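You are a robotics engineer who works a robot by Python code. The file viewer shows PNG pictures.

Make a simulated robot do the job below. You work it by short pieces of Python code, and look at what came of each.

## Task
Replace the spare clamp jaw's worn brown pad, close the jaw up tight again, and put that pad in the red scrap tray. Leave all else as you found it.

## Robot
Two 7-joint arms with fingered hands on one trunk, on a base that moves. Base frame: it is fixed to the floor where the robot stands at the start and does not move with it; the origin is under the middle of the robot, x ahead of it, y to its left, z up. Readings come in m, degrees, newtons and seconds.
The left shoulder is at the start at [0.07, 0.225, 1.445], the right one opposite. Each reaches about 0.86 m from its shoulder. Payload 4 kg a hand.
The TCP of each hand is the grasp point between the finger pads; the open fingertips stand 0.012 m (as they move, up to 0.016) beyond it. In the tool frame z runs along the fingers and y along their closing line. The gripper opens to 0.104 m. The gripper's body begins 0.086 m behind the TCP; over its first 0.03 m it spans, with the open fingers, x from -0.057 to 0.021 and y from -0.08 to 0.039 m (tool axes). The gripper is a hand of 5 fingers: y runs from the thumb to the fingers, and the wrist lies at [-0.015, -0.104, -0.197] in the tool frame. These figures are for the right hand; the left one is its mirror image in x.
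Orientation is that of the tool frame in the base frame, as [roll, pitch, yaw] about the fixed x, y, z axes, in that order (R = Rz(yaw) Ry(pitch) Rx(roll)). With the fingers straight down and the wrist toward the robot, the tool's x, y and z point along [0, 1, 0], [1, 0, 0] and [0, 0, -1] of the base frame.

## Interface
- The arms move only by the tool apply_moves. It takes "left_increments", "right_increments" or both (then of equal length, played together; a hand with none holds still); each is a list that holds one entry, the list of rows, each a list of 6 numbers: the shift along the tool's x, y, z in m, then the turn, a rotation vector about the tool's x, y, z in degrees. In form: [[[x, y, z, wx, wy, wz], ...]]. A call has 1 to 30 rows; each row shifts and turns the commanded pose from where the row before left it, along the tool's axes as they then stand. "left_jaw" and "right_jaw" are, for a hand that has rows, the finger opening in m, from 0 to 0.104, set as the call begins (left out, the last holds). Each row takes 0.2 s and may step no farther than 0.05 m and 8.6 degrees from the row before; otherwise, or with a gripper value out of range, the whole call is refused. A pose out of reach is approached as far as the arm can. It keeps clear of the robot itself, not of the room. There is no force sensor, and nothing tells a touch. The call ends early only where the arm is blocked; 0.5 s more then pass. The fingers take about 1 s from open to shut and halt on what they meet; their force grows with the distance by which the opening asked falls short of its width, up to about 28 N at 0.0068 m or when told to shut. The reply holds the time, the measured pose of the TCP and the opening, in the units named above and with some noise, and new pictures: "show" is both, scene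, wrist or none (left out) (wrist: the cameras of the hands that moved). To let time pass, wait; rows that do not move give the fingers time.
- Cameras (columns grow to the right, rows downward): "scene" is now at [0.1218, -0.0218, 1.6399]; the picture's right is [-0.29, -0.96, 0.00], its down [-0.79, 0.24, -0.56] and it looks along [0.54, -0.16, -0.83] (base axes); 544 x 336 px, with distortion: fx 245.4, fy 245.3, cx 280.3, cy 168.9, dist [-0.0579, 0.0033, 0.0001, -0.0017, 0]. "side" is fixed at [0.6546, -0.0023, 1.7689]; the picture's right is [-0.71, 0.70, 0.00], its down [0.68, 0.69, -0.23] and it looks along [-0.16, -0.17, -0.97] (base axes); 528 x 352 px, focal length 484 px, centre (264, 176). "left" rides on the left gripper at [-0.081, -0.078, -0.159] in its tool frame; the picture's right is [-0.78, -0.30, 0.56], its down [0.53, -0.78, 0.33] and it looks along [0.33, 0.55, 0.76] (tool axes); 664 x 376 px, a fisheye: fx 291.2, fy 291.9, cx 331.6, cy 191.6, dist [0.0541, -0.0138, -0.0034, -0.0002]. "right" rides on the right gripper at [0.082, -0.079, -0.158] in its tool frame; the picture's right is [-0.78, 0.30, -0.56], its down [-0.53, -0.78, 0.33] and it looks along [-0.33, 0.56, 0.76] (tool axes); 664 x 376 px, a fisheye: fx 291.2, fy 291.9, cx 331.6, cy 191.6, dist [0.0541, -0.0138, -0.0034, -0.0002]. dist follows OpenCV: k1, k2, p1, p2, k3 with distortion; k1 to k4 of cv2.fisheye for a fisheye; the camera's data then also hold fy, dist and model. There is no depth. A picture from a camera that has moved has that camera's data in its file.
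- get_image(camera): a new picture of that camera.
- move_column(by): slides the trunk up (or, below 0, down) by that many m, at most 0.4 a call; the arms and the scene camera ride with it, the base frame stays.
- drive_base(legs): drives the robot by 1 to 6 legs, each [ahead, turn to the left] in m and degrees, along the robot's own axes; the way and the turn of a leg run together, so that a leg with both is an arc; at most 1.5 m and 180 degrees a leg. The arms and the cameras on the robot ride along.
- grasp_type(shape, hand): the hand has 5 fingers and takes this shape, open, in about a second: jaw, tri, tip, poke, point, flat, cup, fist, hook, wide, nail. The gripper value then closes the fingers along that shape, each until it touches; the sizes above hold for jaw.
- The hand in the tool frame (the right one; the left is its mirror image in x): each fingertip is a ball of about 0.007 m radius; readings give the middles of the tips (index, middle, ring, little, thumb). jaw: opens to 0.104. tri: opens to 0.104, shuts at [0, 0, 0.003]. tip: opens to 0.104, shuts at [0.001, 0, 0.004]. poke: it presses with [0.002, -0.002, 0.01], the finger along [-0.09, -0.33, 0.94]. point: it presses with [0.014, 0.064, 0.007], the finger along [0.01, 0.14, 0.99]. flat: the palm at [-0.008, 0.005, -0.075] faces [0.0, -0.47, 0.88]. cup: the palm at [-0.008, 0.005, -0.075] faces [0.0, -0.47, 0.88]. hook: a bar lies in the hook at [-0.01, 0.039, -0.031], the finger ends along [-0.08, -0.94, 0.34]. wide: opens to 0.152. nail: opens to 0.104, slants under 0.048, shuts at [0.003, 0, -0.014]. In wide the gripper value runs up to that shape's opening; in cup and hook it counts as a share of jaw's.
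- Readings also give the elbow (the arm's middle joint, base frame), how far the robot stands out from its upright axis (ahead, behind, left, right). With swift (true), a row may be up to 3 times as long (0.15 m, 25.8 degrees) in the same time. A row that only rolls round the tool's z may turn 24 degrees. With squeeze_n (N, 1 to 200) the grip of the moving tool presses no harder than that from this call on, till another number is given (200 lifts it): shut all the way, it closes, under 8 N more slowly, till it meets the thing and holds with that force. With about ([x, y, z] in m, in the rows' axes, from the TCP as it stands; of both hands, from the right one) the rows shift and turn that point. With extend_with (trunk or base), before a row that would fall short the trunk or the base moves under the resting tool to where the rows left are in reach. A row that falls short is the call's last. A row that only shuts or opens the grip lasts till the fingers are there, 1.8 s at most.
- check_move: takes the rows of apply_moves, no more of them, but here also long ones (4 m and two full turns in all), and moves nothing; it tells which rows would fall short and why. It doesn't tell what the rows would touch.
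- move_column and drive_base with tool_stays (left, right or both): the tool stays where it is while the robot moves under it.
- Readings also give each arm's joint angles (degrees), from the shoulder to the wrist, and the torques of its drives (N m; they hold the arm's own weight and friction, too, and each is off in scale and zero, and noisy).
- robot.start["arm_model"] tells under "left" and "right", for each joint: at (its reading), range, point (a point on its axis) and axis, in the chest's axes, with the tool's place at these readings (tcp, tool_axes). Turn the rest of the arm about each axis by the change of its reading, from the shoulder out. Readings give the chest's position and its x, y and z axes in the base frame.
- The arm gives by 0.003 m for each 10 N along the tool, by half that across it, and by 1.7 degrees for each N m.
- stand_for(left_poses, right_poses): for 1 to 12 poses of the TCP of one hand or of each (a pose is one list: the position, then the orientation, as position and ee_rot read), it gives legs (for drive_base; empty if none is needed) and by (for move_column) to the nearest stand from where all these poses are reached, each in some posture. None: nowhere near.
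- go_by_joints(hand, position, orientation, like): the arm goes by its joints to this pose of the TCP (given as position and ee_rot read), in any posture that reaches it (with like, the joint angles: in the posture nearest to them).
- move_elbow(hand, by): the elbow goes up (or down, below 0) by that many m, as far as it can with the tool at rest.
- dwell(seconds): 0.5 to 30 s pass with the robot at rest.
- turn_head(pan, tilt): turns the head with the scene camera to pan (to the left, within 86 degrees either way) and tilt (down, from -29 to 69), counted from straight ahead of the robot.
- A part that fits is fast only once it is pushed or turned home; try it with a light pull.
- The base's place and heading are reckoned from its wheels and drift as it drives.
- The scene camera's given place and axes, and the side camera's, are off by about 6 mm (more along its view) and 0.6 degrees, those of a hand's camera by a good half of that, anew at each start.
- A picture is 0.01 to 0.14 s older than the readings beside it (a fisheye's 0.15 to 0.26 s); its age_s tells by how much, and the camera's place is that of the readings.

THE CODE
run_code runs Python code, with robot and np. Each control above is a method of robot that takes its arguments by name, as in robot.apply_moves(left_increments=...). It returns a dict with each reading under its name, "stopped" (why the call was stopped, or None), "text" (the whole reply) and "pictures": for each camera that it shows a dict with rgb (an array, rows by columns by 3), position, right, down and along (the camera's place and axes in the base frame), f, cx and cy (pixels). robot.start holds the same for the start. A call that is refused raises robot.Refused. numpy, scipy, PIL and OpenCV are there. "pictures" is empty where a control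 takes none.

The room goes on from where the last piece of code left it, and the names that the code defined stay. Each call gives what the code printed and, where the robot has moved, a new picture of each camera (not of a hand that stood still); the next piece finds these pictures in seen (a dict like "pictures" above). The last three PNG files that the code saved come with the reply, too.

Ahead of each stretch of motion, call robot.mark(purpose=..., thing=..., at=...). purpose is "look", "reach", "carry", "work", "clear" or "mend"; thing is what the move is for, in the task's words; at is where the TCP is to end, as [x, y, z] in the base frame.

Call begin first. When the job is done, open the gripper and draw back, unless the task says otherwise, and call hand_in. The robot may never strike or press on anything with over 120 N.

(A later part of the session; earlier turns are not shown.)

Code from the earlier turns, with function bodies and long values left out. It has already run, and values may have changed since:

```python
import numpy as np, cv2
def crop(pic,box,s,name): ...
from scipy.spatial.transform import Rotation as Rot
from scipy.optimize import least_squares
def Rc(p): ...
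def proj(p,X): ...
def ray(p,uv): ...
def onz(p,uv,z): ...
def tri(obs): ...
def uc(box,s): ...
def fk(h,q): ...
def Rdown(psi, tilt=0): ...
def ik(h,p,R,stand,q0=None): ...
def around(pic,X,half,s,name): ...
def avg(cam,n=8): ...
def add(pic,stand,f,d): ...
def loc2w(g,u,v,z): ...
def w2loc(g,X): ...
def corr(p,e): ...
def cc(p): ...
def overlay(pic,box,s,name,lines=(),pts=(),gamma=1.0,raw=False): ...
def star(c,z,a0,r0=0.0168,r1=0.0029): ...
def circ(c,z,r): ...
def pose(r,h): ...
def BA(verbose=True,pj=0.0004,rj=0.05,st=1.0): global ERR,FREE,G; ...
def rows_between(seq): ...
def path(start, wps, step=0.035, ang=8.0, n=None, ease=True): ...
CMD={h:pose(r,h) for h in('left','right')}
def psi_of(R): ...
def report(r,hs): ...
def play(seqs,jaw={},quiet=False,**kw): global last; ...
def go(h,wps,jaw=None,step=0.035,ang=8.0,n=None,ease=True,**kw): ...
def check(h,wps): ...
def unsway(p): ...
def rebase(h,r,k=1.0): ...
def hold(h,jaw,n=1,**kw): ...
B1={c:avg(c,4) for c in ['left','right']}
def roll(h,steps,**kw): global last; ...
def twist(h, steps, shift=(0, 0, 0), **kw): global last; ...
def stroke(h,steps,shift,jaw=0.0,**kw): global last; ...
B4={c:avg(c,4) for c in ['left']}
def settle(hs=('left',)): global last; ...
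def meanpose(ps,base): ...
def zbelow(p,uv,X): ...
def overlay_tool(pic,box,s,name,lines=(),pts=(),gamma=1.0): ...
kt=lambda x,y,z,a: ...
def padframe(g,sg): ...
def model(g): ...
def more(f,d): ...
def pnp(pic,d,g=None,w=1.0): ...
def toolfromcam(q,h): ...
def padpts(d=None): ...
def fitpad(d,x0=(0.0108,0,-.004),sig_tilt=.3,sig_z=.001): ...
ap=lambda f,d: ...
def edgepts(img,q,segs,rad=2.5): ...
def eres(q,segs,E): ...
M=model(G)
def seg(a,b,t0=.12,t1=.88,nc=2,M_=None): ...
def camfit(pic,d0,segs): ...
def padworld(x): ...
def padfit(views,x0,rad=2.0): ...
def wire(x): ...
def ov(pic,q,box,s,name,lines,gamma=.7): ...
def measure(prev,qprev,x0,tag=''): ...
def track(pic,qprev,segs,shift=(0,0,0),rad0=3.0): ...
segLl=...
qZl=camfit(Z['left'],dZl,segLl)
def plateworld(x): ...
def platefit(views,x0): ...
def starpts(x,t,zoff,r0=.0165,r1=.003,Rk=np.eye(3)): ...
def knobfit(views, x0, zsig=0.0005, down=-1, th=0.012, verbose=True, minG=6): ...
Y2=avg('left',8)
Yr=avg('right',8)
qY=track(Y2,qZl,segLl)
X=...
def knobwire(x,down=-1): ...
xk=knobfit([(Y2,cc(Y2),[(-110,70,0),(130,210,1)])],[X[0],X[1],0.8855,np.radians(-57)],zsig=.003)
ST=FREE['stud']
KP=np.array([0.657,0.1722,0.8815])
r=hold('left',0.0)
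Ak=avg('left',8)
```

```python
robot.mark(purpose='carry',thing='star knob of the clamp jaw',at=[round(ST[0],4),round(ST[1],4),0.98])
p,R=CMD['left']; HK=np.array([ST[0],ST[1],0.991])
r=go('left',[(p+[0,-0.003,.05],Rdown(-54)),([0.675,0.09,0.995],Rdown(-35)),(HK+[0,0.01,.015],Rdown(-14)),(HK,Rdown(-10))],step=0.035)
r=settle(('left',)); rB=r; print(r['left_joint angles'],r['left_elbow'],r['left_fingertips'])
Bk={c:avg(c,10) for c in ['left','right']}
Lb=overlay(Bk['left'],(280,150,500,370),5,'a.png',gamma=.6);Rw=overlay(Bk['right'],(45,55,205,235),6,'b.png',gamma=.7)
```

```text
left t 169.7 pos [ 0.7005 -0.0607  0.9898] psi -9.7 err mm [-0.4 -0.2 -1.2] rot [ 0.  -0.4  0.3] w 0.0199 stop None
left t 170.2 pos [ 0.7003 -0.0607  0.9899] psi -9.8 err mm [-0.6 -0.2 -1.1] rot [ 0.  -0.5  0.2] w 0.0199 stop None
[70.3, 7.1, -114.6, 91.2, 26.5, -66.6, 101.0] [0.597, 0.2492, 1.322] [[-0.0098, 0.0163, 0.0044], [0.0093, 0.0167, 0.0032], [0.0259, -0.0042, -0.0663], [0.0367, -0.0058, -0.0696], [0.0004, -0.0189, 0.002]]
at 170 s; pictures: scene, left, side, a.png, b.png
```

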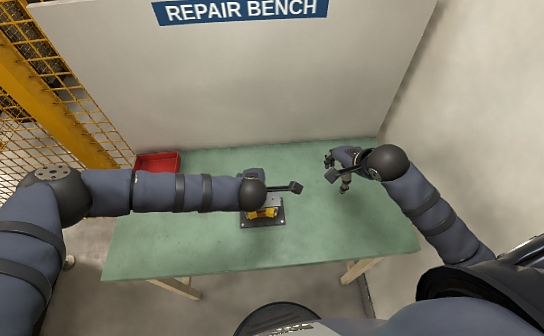

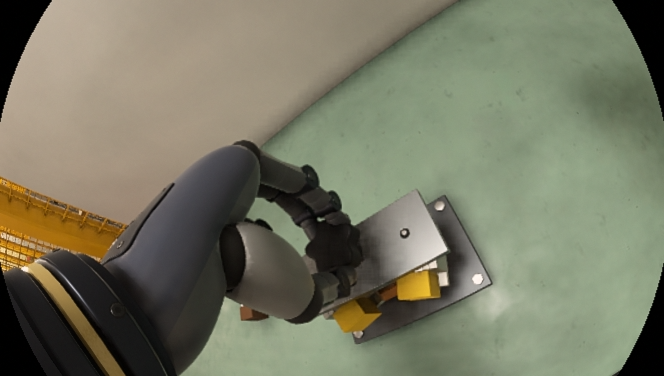

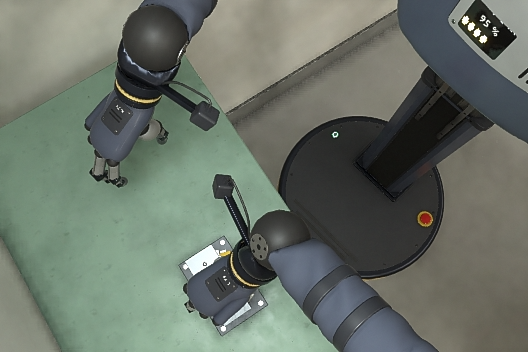

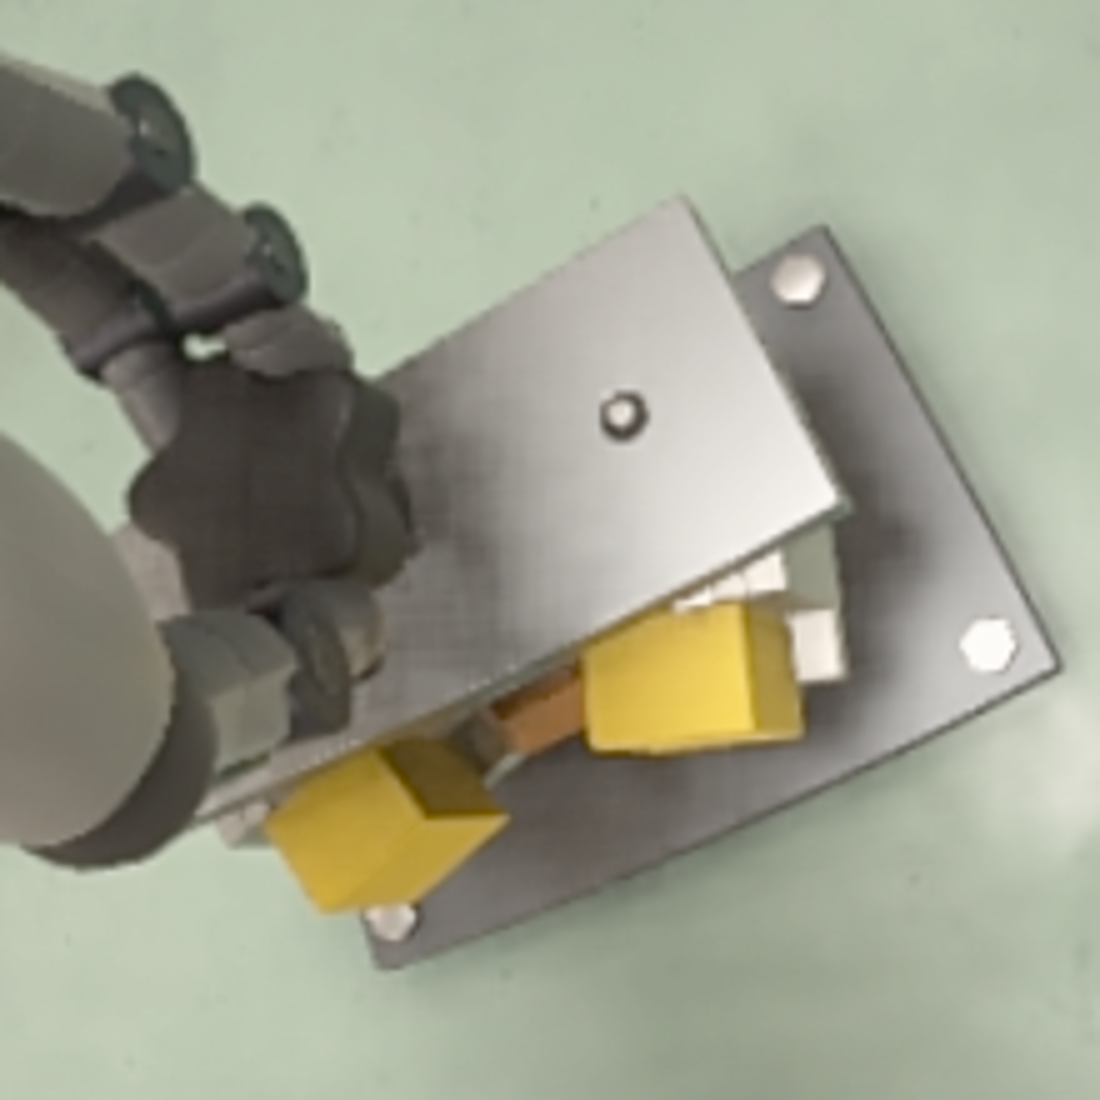

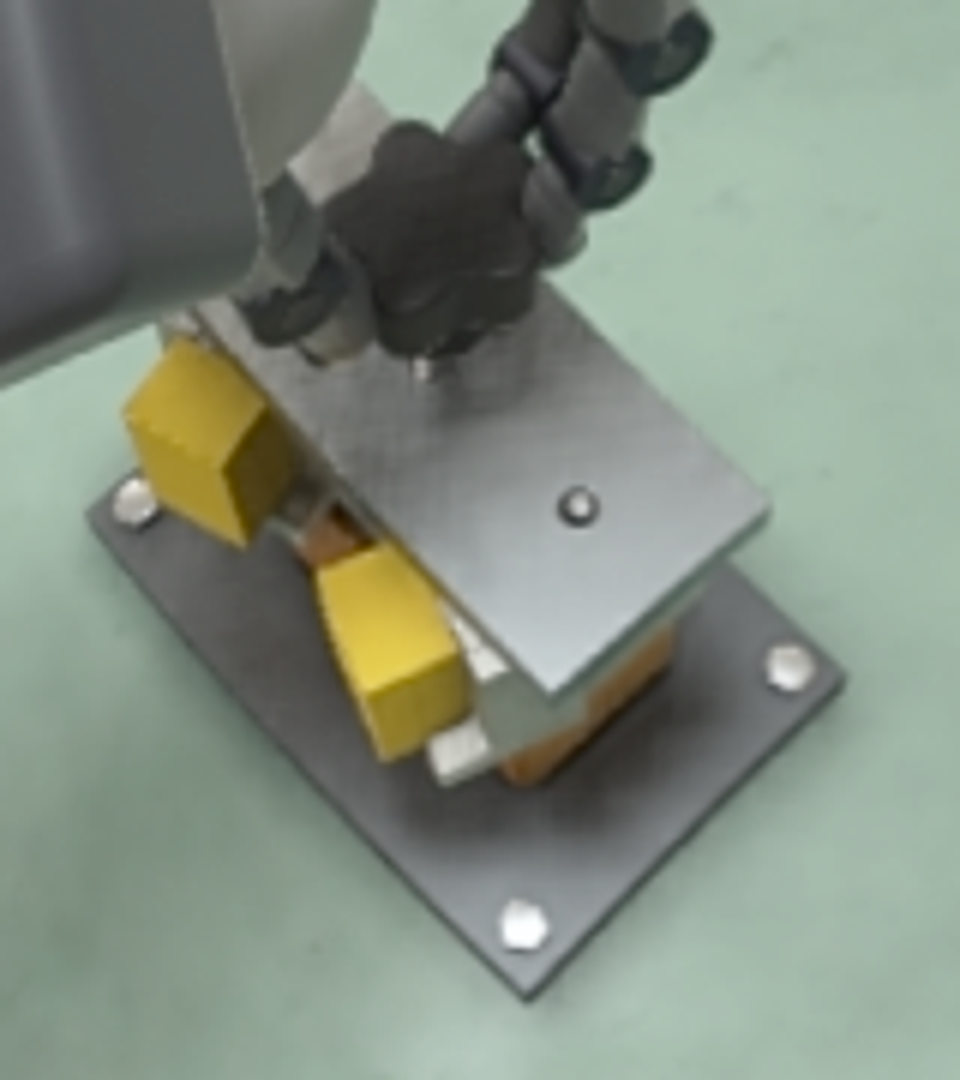

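```python
segB=[seg('bFR','bFL',.05,.9,4),seg('bFR','bBR',.05,.9,3),seg('Btfi','Btbi'),seg('Ytfo','Ytbo'),seg('Ytfo','Ybfo',.1,.5,1)]
dB=ap(Lb,dict(sBR=(799,279),sFR=(989,645),pinR=(623,413),bBR=(825,225),bFR=(1062,667),bFL=(381,971),Btfo=(754,729),Btbo=(745,601),Bbfo=(804,737),Btfi=(590,748),Ytfi=(425,817),Ybfi=(510,818),Ytfo=(321,912)))
qB=camfit(Bk['left'],dB,segB); tp,tR=toolfromcam(qB,'left'); print('tool',tp.round(4),psi_of(tR))
psi=psi_of(tR)
def arcs(psi): return [(psi+30,psi+140,0),(psi-130,psi-60,1),(psi-45,psi+15,0)]
xb=knobfit([(Bk['left'],qB,arcs(psi))],[tp[0],tp[1],tp[2]+.004,np.radians(psi)],minG=3)
print('in tool',(tR.T@(xb[:3]-tp)).round(4),'vs stud',(xb[:2]-ST[:2]).round(4))
ov(Bk['left'],qB,(285,195,385,295),10,'c.png',knobwire(xb),gamma=.5)
off=tR.T@(xb[:3]-tp); off[2]=0
R40=Rdown(40); tgt=np.array([ST[0],ST[1],0.9835])-R40@off+[0.0005,0.0002,0]
r=go('left',[(tgt+[0,0,.004],Rdown(25)),(tgt,R40)],step=0.01,ang=8.3)
r=settle(('left',)); rC=r; print(r['left_joint angles'],r['left_elbow'],r['left_joint torques'])
Ck={c:avg(c,10) for c in ['left','right']}
Lc=overlay(Ck['left'],(280,165,510,376),5,'a.png',gamma=.6);overlay(B4['left'],(280,165,510,376),5,'b.png',gamma=.6)
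```

```text
cam res [-0.64 -0.77  0.94  0.71  0.15  0.17  0.08  0.1  -0.22  0.15  0.11  0.34]
tool [ 0.7002 -0.0616  0.9909] -10.12811469235322
knob [ 0.7012 -0.0618  0.9956] lobe -10.7 n 30 rms 0.56
in tool [ 0.      0.001  -0.0047] vs stud [ 0.0003 -0.0013]
left t 172.0 pos [ 0.7011 -0.0606  0.9839] psi 40.2 err mm [0.4 0.4 0.4] rot [ 0.3 -0.2  0.2] w 0.0208 stop None
left t 172.5 pos [ 0.7008 -0.0605  0.9837] psi 40.0 err mm [0.1 0.5 0.2] rot [ 0.2 -0.2 -0. ] w 0.0206 stop None
[53.6, -4.8, -94.2, 72.5, 23.7, -99.7, 122.4] [0.5512, 0.1802, 1.2497] [13.89, -4.85, 4.67, 3.12, -0.69, -0.58, 0.04]
at 172 s; pictures: scene, left, side, c.png, a.png, b.png
```

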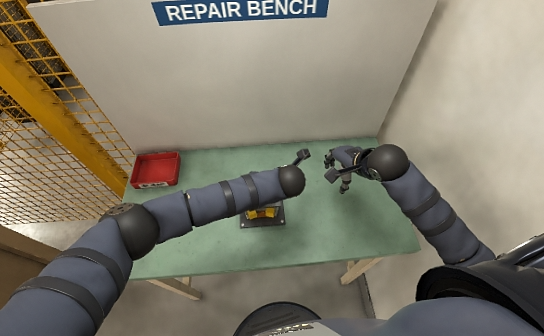

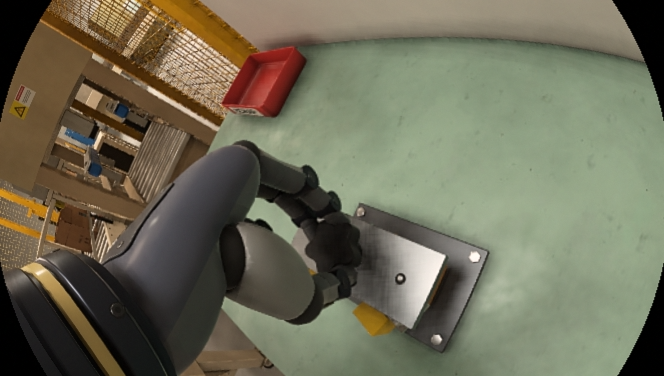

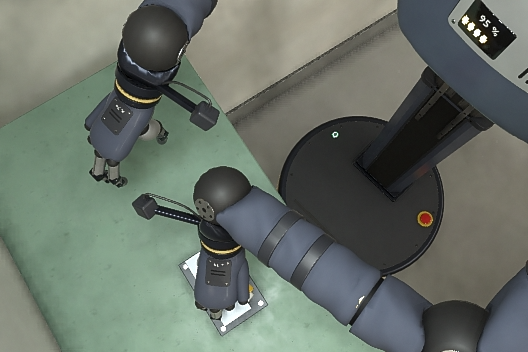

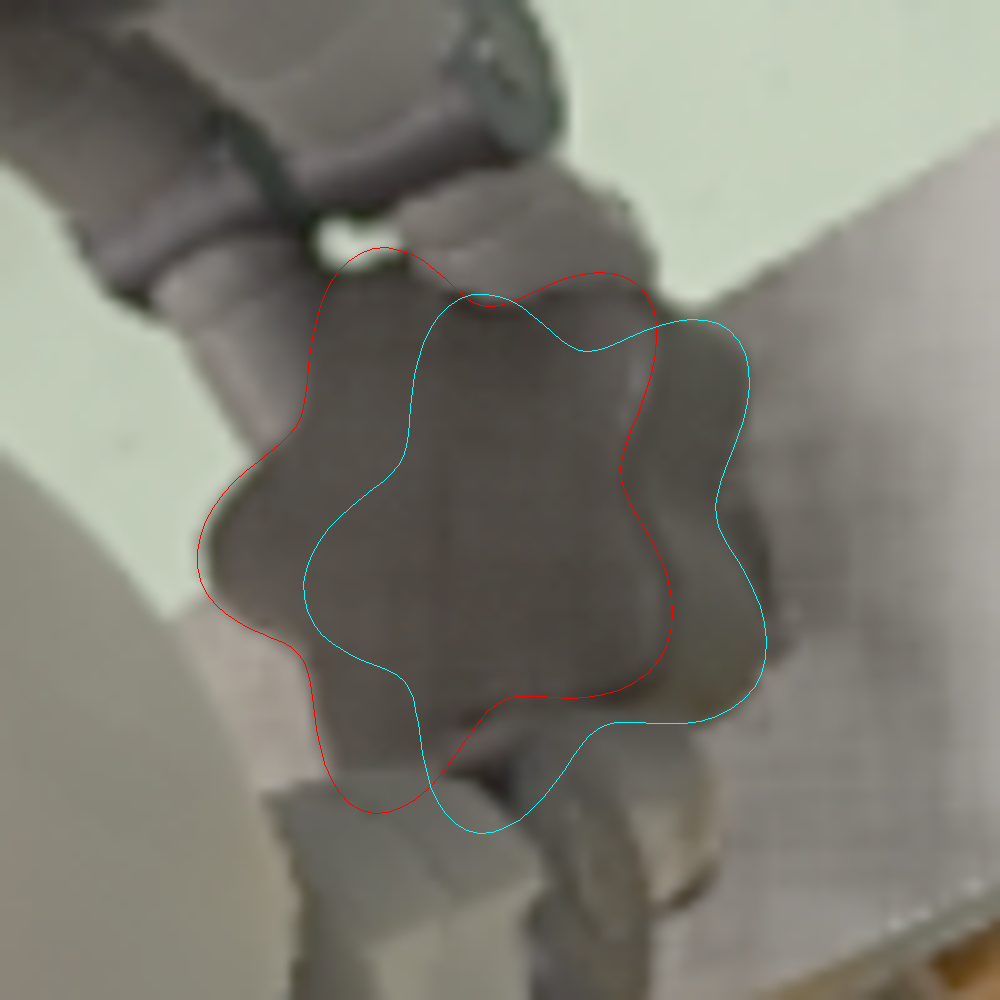

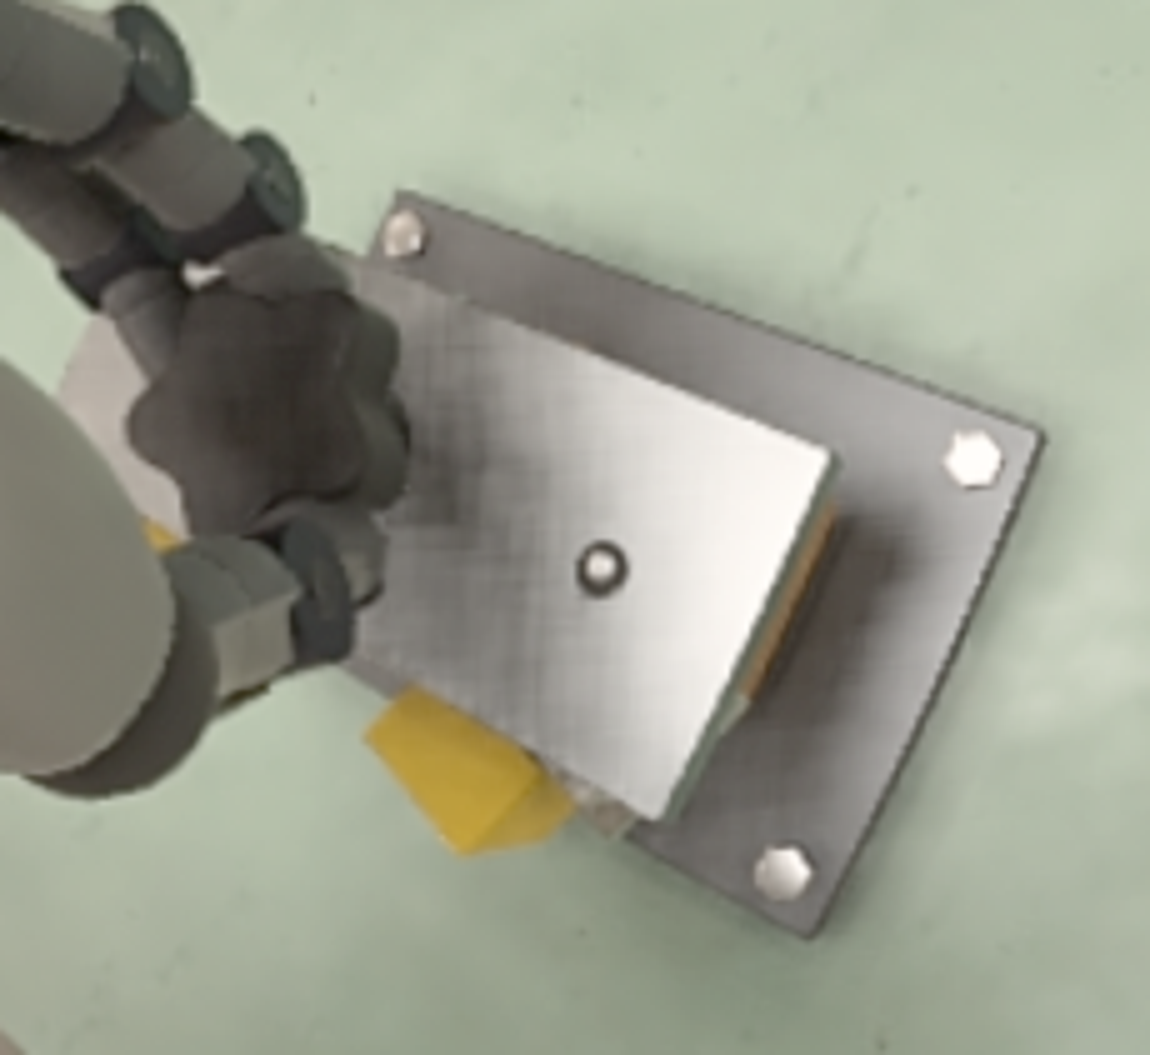

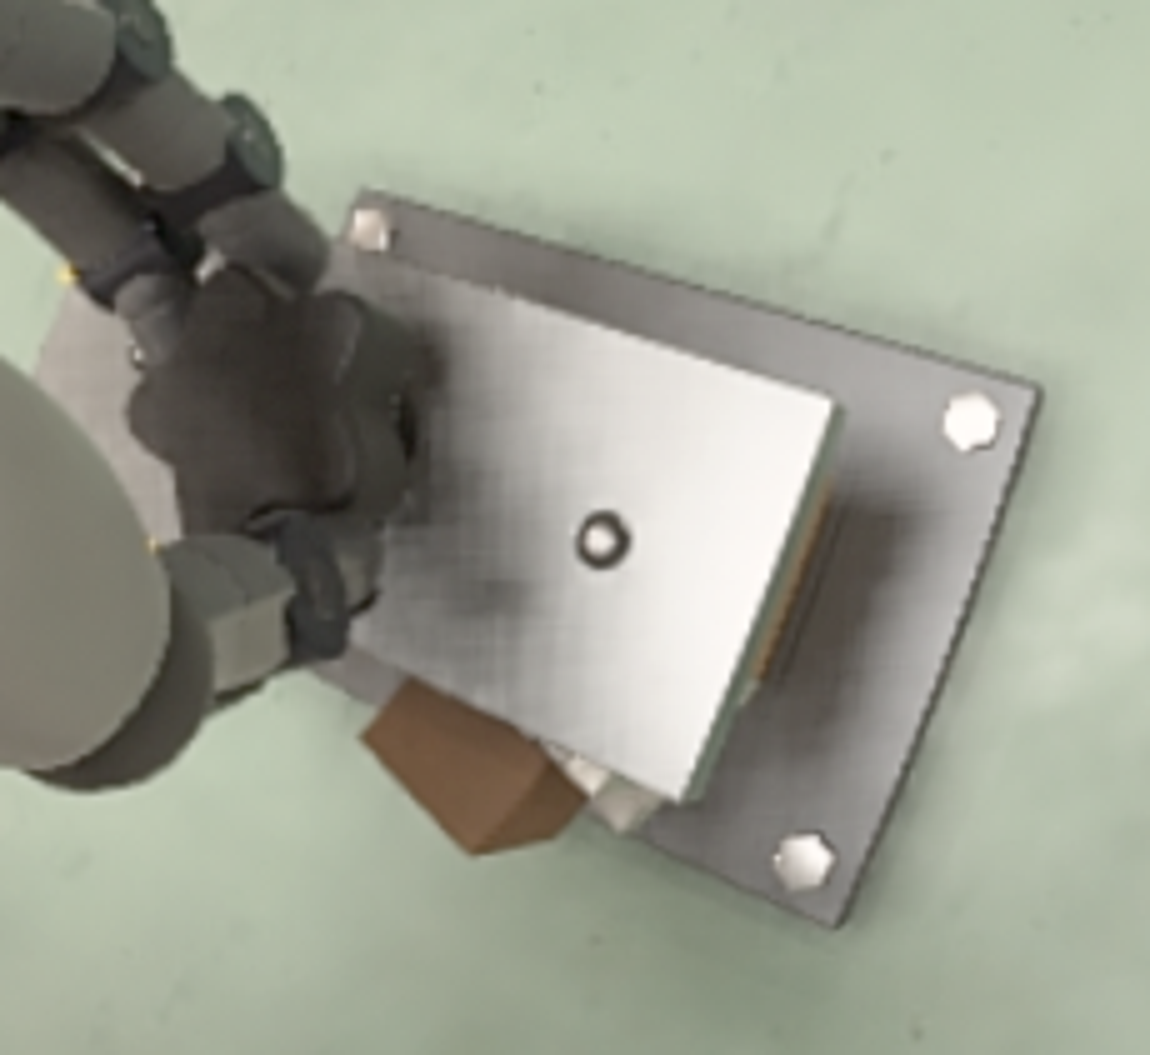

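```python
def camfit2(pic,d0,segs,wr=.05):
    # loose prior, since some pictures were taken on the move
    p0=cc(pic); Xd=np.array([M[k] for k in d0]); Ud=np.array(list(d0.values()))
    pri=np.r_[[.01]*3,[wr]*3]
    s=least_squares(lambda e:np.r_[(proj(corr(p0,e),Xd)-Ud).ravel()/.3,e/pri],np.zeros(6),loss='soft_l1'); q=corr(p0,s.x)
    for it in range(2):
        E=edgepts(pic['f32'],q,segs,1.2)
        s=least_squares(lambda e:np.r_[eres(corr(p0,e),segs,E)/.25,(proj(corr(p0,e),Xd)-Ud).ravel()/.3,e/pri],s.x,loss='soft_l1',f_scale=2); q=corr(p0,s.x)
    print('pts',(proj(q,Xd)-Ud).ravel().round(1),'edges',eres(q,segs,E).round(1)); return q
segC=[seg('bBL','bBR',.05,.95,4),seg('bFR','bBR',.05,.95,3),seg('Btfi','Btfo'),seg('Btfi','Btbi',.1,.6,1)]
dC=ap(Lc,dict(sBL=(404,233),sBR=(973,458),sFR=(782,872),pinR=(601,566),bBL=(398,189),bBR=(1045,431),bFR=(811,938),Btfi=(364,736),Btfo=(461,856)))
d4=ap(Lc,dict(sBL=(370,228),sBR=(971,421),sFR=(804,861),pinR=(600,539),bBL=(361,189),bBR=(1041,387),bFR=(838,927),Btfi=(360,737),Btfo=(471,857)))
res={}
for nm,pic,d,z in(('ref',B4['left'],d4,G['zk']+.001),('now',Ck['left'],dC,None)):
    q=camfit2(pic,d,segC); tp,tR=toolfromcam(q,'left'); psi=psi_of(tR); print(nm,'tool',tp.round(4),round(psi,1))
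    x=knobfit([(pic,q,arcs(psi))],[tp[0],tp[1],z or tp[2]+.004,np.radians(psi)],zsig=.0002,minG=3)
    print('   in tool',(tR.T@(x[:3]-tp)).round(4),'vs stud mm',((x[:2]-ST[:2])*1e3).round(2)); res[nm]=(q,x,tp,tR)
    ov(pic,q,(285,195,385,295),10,'a.png' if nm=='ref' else 'b.png',knobwire(x)+[(circ(x[:2],x[2]-.025,.01),'yellow'),(circ(ST[:2],ST[2],.003),'lime')],gamma=.5)
```

```text
pts [-0.3  0.5 -0.2 -0.5 -0.4 -0.3  0.1  0.5  0.1 -0.8 -0.1 -0.5 -0.5 -0.2
 -0.6 -0.  -0.2  0. ] edges [ 0.   0.1  0.2  0.4  0.4  0.5  0.6 -0.3 -0.3 -0. ]
ref tool [ 0.7002 -0.059   0.9734] 36.4
knob [ 0.7014 -0.06    0.9799] lobe 29.7 n 30 rms 0.73
   in tool [-0.0016  0.0004 -0.0065] vs stud mm [0.51 0.52]
pts [-0.3 -0.1 -0.1 -0.2  0.  -0.2  0.   0.6  0.1 -0.5 -0.2 -0.6 -0.2 -0.3
 -0.5 -0.3 -0.1 -0. ] edges [ 0.1  0.2  0.3  0.4  0.4  0.4  0.5 -0.1 -0.2 -0.1]
now tool [ 0.7009 -0.0616  0.9835] 40.1
knob [ 0.7016 -0.0606  0.9876] lobe 39.2 n 32 rms 0.62
   in tool [ 0.0003  0.0012 -0.0041] vs stud mm [ 0.71 -0.08]
at 172 s; pictures: a.png, b.png
```

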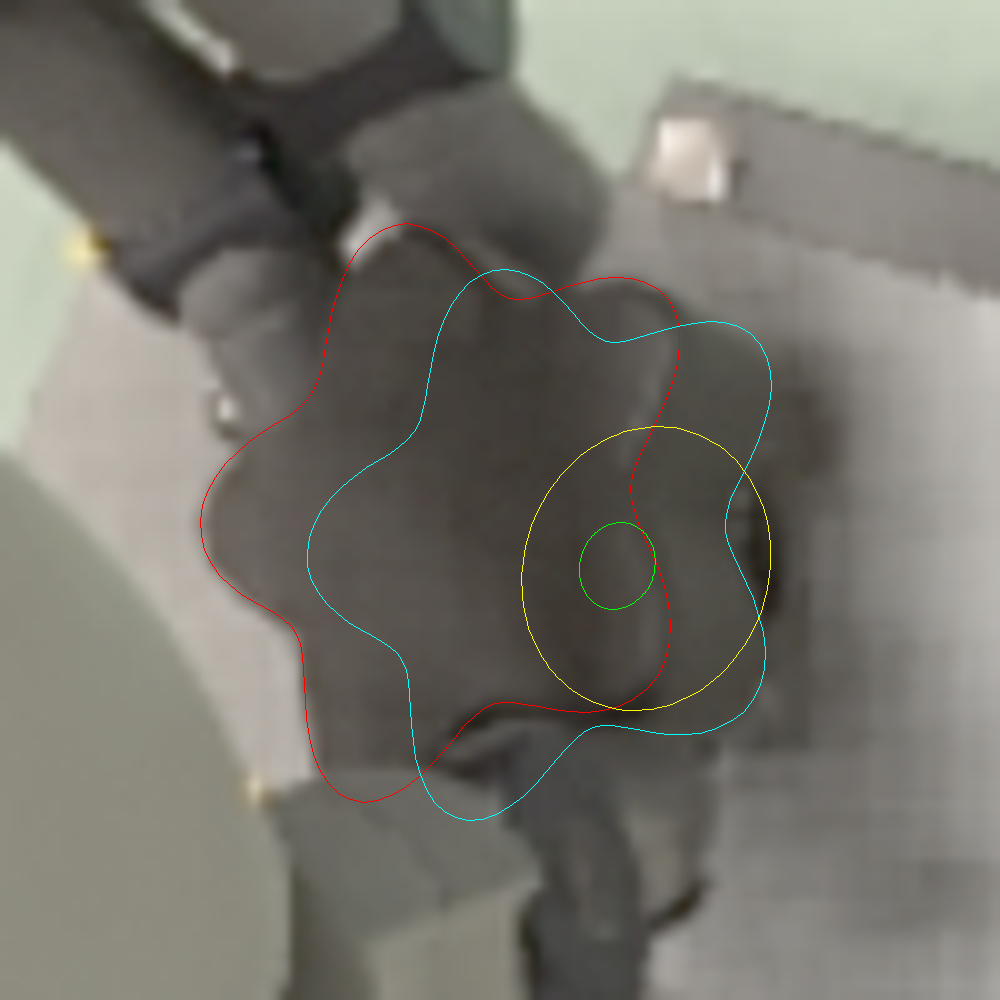

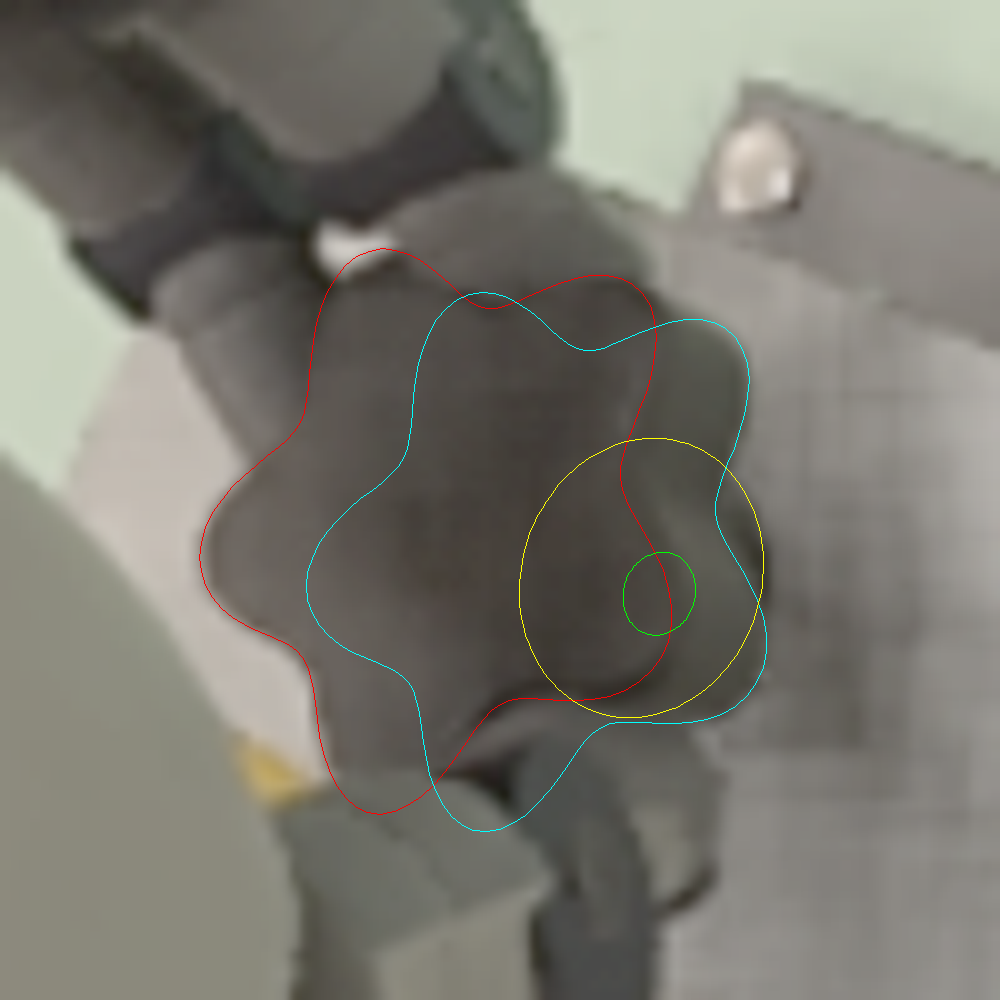

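```python
robot.mark(purpose='work',thing='star knob of the clamp jaw (screw on)',at=[round(ST[0],4),round(ST[1],4),0.974])
p,R=CMD['left']; d1=np.array([0.0001,0.0007,0])
r=play({'left':[(p,R)]+[(p+d1+[0,0,-z],R) for z in(.0015,.003,.0043,.0053,.0053)]}); print(r['left_joint torques'],r['left_fingertips'])
Dk=avg('left',6)
def recam(pic,qprev,shift,segs=segC,keys=('sBL','sBR','sFR','pinR')):
    # re-find screws and pin by their brightness, then fit
    q=dict(qprev); q['position']=qprev['position']+np.array(shift); return track(pic,q,segs)
q=recam(Dk,res['now'][0],d1+[0,0,-.0045]); tp,tR=toolfromcam(q,'left'); psi=psi_of(tR); print(tp.round(4))
x=knobfit([(Dk,q,arcs(psi))],[tp[0],tp[1],tp[2]+.004,np.radians(psi)],zsig=.0002,minG=3); print(((x[:2]-ST[:2])*1e3).round(2),(tR.T@(x[:3]-tp)).round(4))
ov(Dk,q,(285,195,385,295),10,'b.png',knobwire(x)+[(circ(x[:2],x[2]-.025,.01),'yellow'),(circ(ST[:2],ST[2],.003),'lime')],gamma=.5)
```

```text
left t 173.9 pos [ 0.7006 -0.06    0.9796] psi 39.9 err mm [-0.2  0.3  1.4] rot [ 0.2 -0.4 -0.1] w 0.0201 stop None
[11.91, -3.64, 4.09, 2.06, -0.41, -0.57, -0.05] [[-0.0108, 0.0148, 0.0047], [0.0091, 0.0162, 0.0019], [0.0259, -0.0042, -0.0663], [0.0367, -0.0058, -0.0696], [-0.0011, -0.0191, 0.002]]
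track [-0.34 -0.98 -1.38] [0.01 0.1  0.18] rms 0.07
[ 0.7016 -0.0615  0.9804]
knob [ 0.7019 -0.0608  0.9847] lobe 40.1 n 32 rms 0.55
[ 0.93 -0.27] [ 0.0005  0.0006 -0.0042]
at 174 s; pictures: scene, left, side, b.png
```

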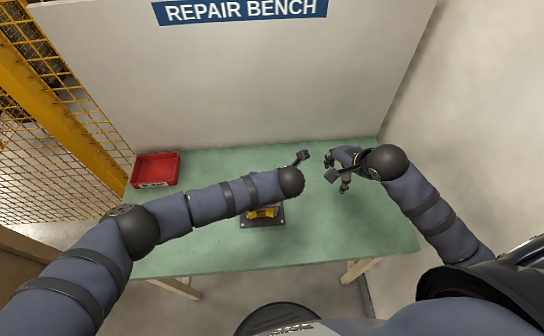

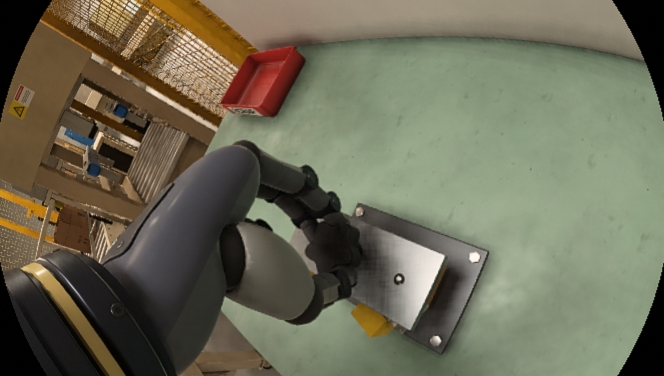

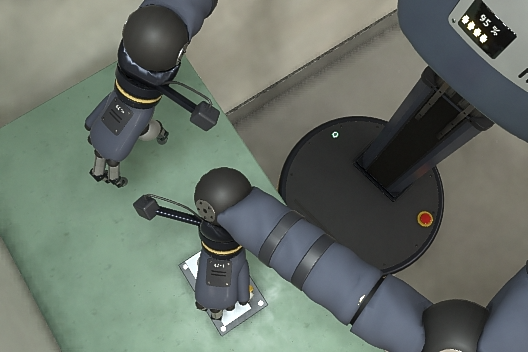

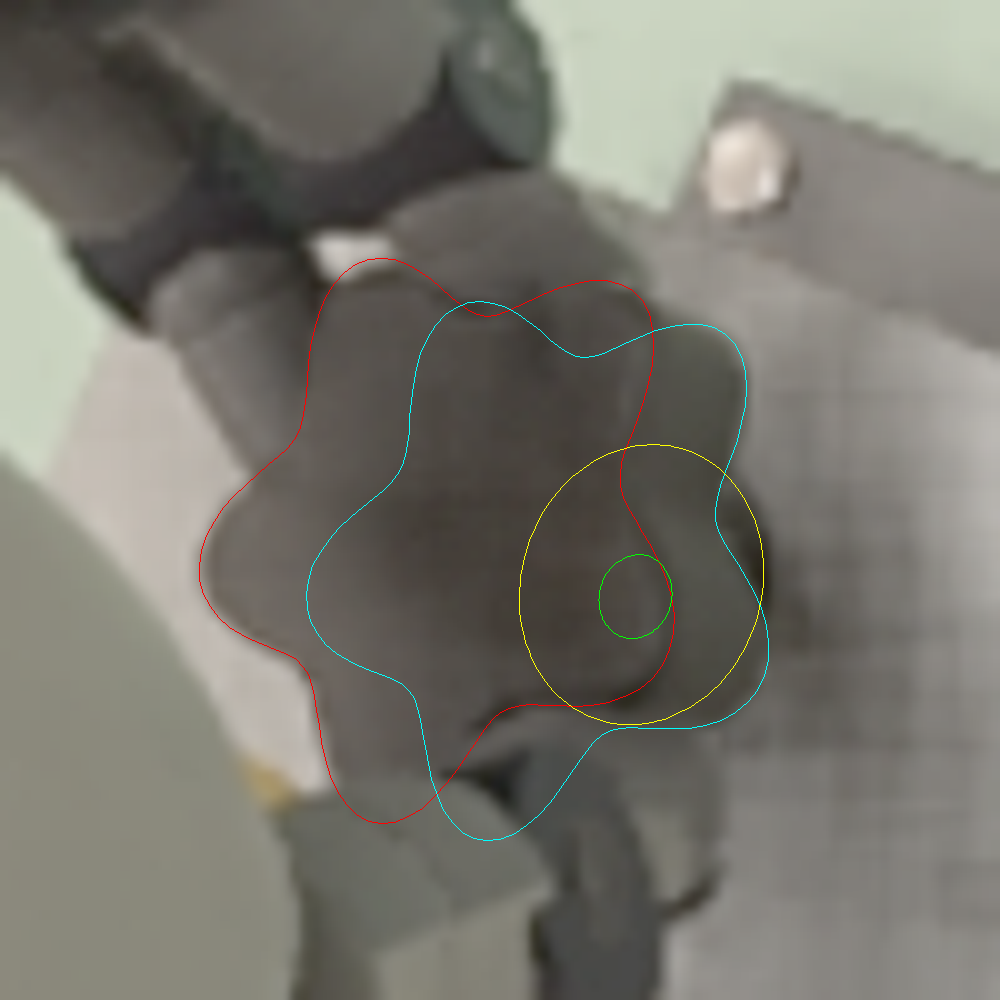

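```python
p,R=CMD['left']; seq=[(p,R)]; ang=0
for s in[5,8,8.4,8.4,8.4,8.4]:
    ang+=s; seq.append((p+[0,0,-0.0005*ang/46.6],Rot.from_euler('z',-ang,degrees=True).as_matrix()@R))
rows=rows_between(seq)+[[0,0,0,0,0,s] for s in(13,16,18,18,18,14.4)]
r=robot.apply_moves(left_increments=[rows]); last=r; CMD['left']=(seq[-1][0],Rot.from_euler('z',-144,degrees=True).as_matrix()@R); report(r,['left']); print(r['left_joint torques'],r['left_fingertips'],r['left_elbow'])
tA=np.array(r['left_joint torques']); zA=r['left_position'][2]
p,R=CMD['left']
r=play({'left':[(p,R),(p+[0,0,.002],R),(p+[0,0,.004],R),(p+[0,0,.004],R)]}); print(np.array(r['left_joint torques'])-tA,r['left_position'][2]-zA)
Ek={c:avg(c,6) for c in ['left','right']}
overlay(Ek['left'],(285,195,385,295),10,'a.png',gamma=.5);overlay(Ek['right'],(85,70,155,140),14,'b.png',gamma=.5)
```

```text
left t 177.5 pos [ 0.7003 -0.0589  0.9795] psi -103.7 err mm [-0.5  1.4  1.8] rot [-0.5 -0.4  0.3] w 0.0192 stop None
[14.45, -1.32, 3.45, -1.43, 0.08, 0.19, -0.03] [[-0.0087, 0.0153, 0.0032], [0.0091, 0.0162, 0.0019], [0.0259, -0.0042, -0.0663], [0.0367, -0.0058, -0.0696], [0.0011, -0.0193, 0.0023]] [0.6192, 0.2057, 1.41]
left t 178.3 pos [ 0.7002 -0.0587  0.9799] psi -103.6 err mm [-0.6  1.6 -1.8] rot [-0.4 -0.3  0.4] w 0.0191 stop None
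[3.1  0.61 1.36 0.5  0.31 0.31 0.08] 0.00039999999999995595
at 178 s; pictures: scene, left, side, a.png, b.png
```

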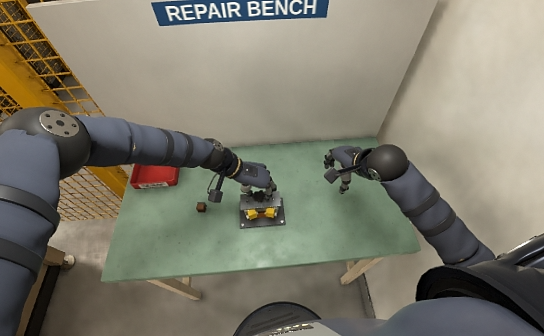

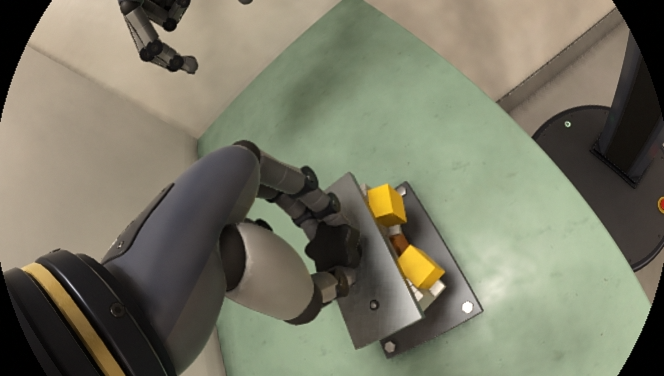

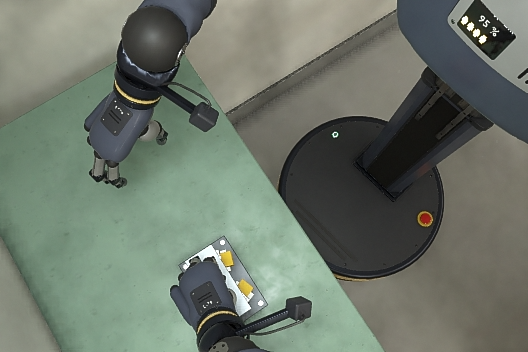

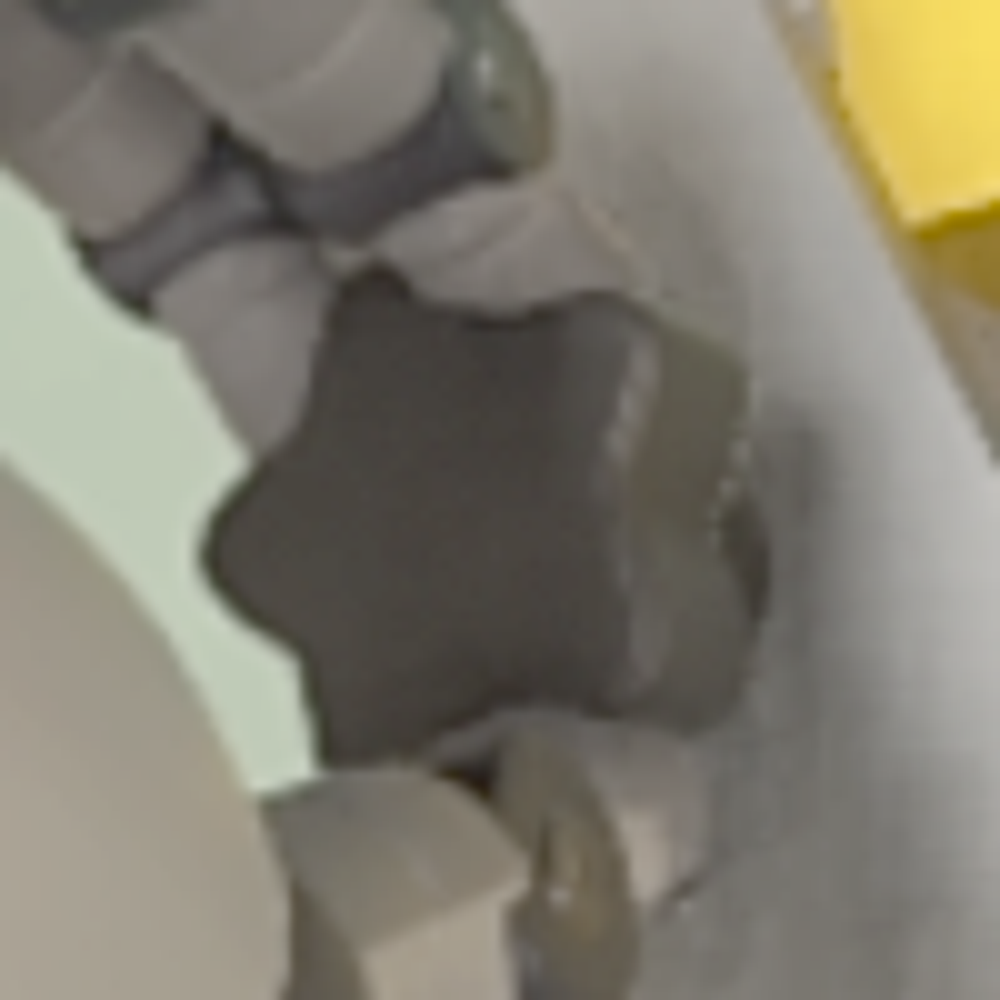

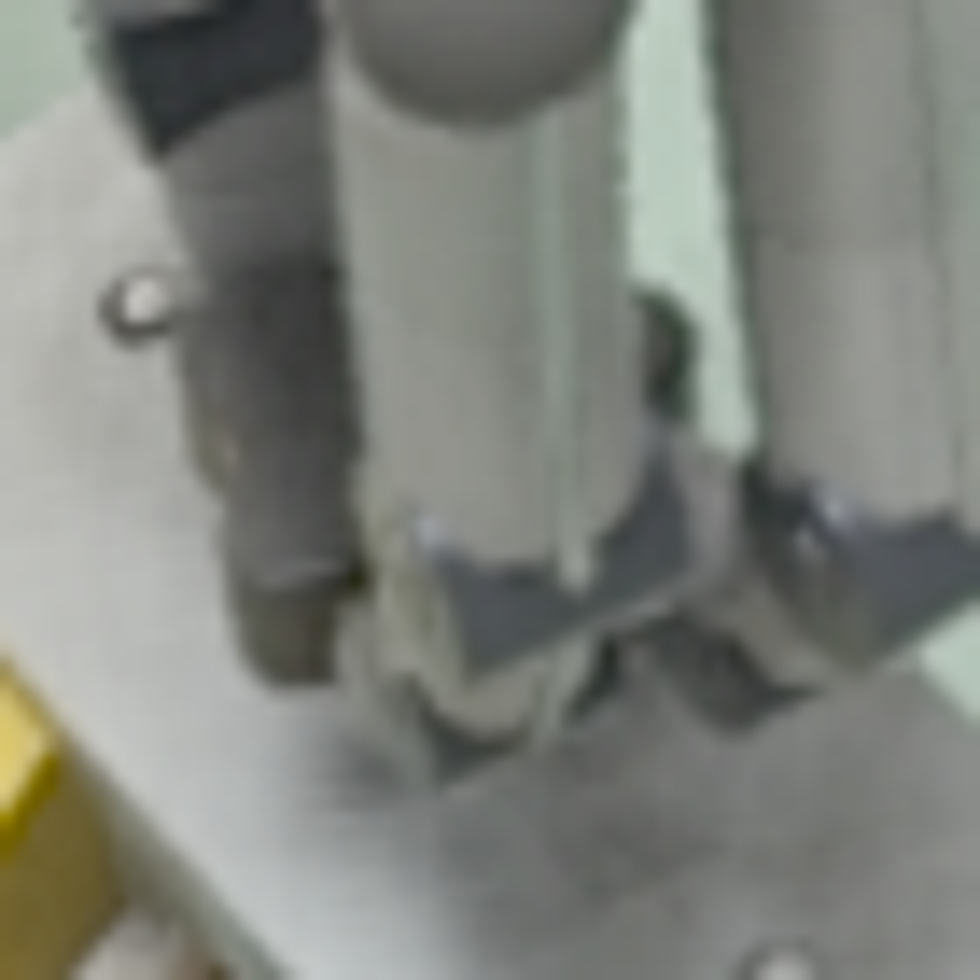

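```python
def autopts(pic,q,keys):
    return {k:proj(q,M[k])[0] for k in keys}
Le=overlay(Ek['left'],(300,160,500,376),5,'a.png',gamma=.6)
overlay(B1['left'],(300,160,500,376),5,'b.png',gamma=.6)
```

```text
at 178 s; pictures: a.png, b.png
```

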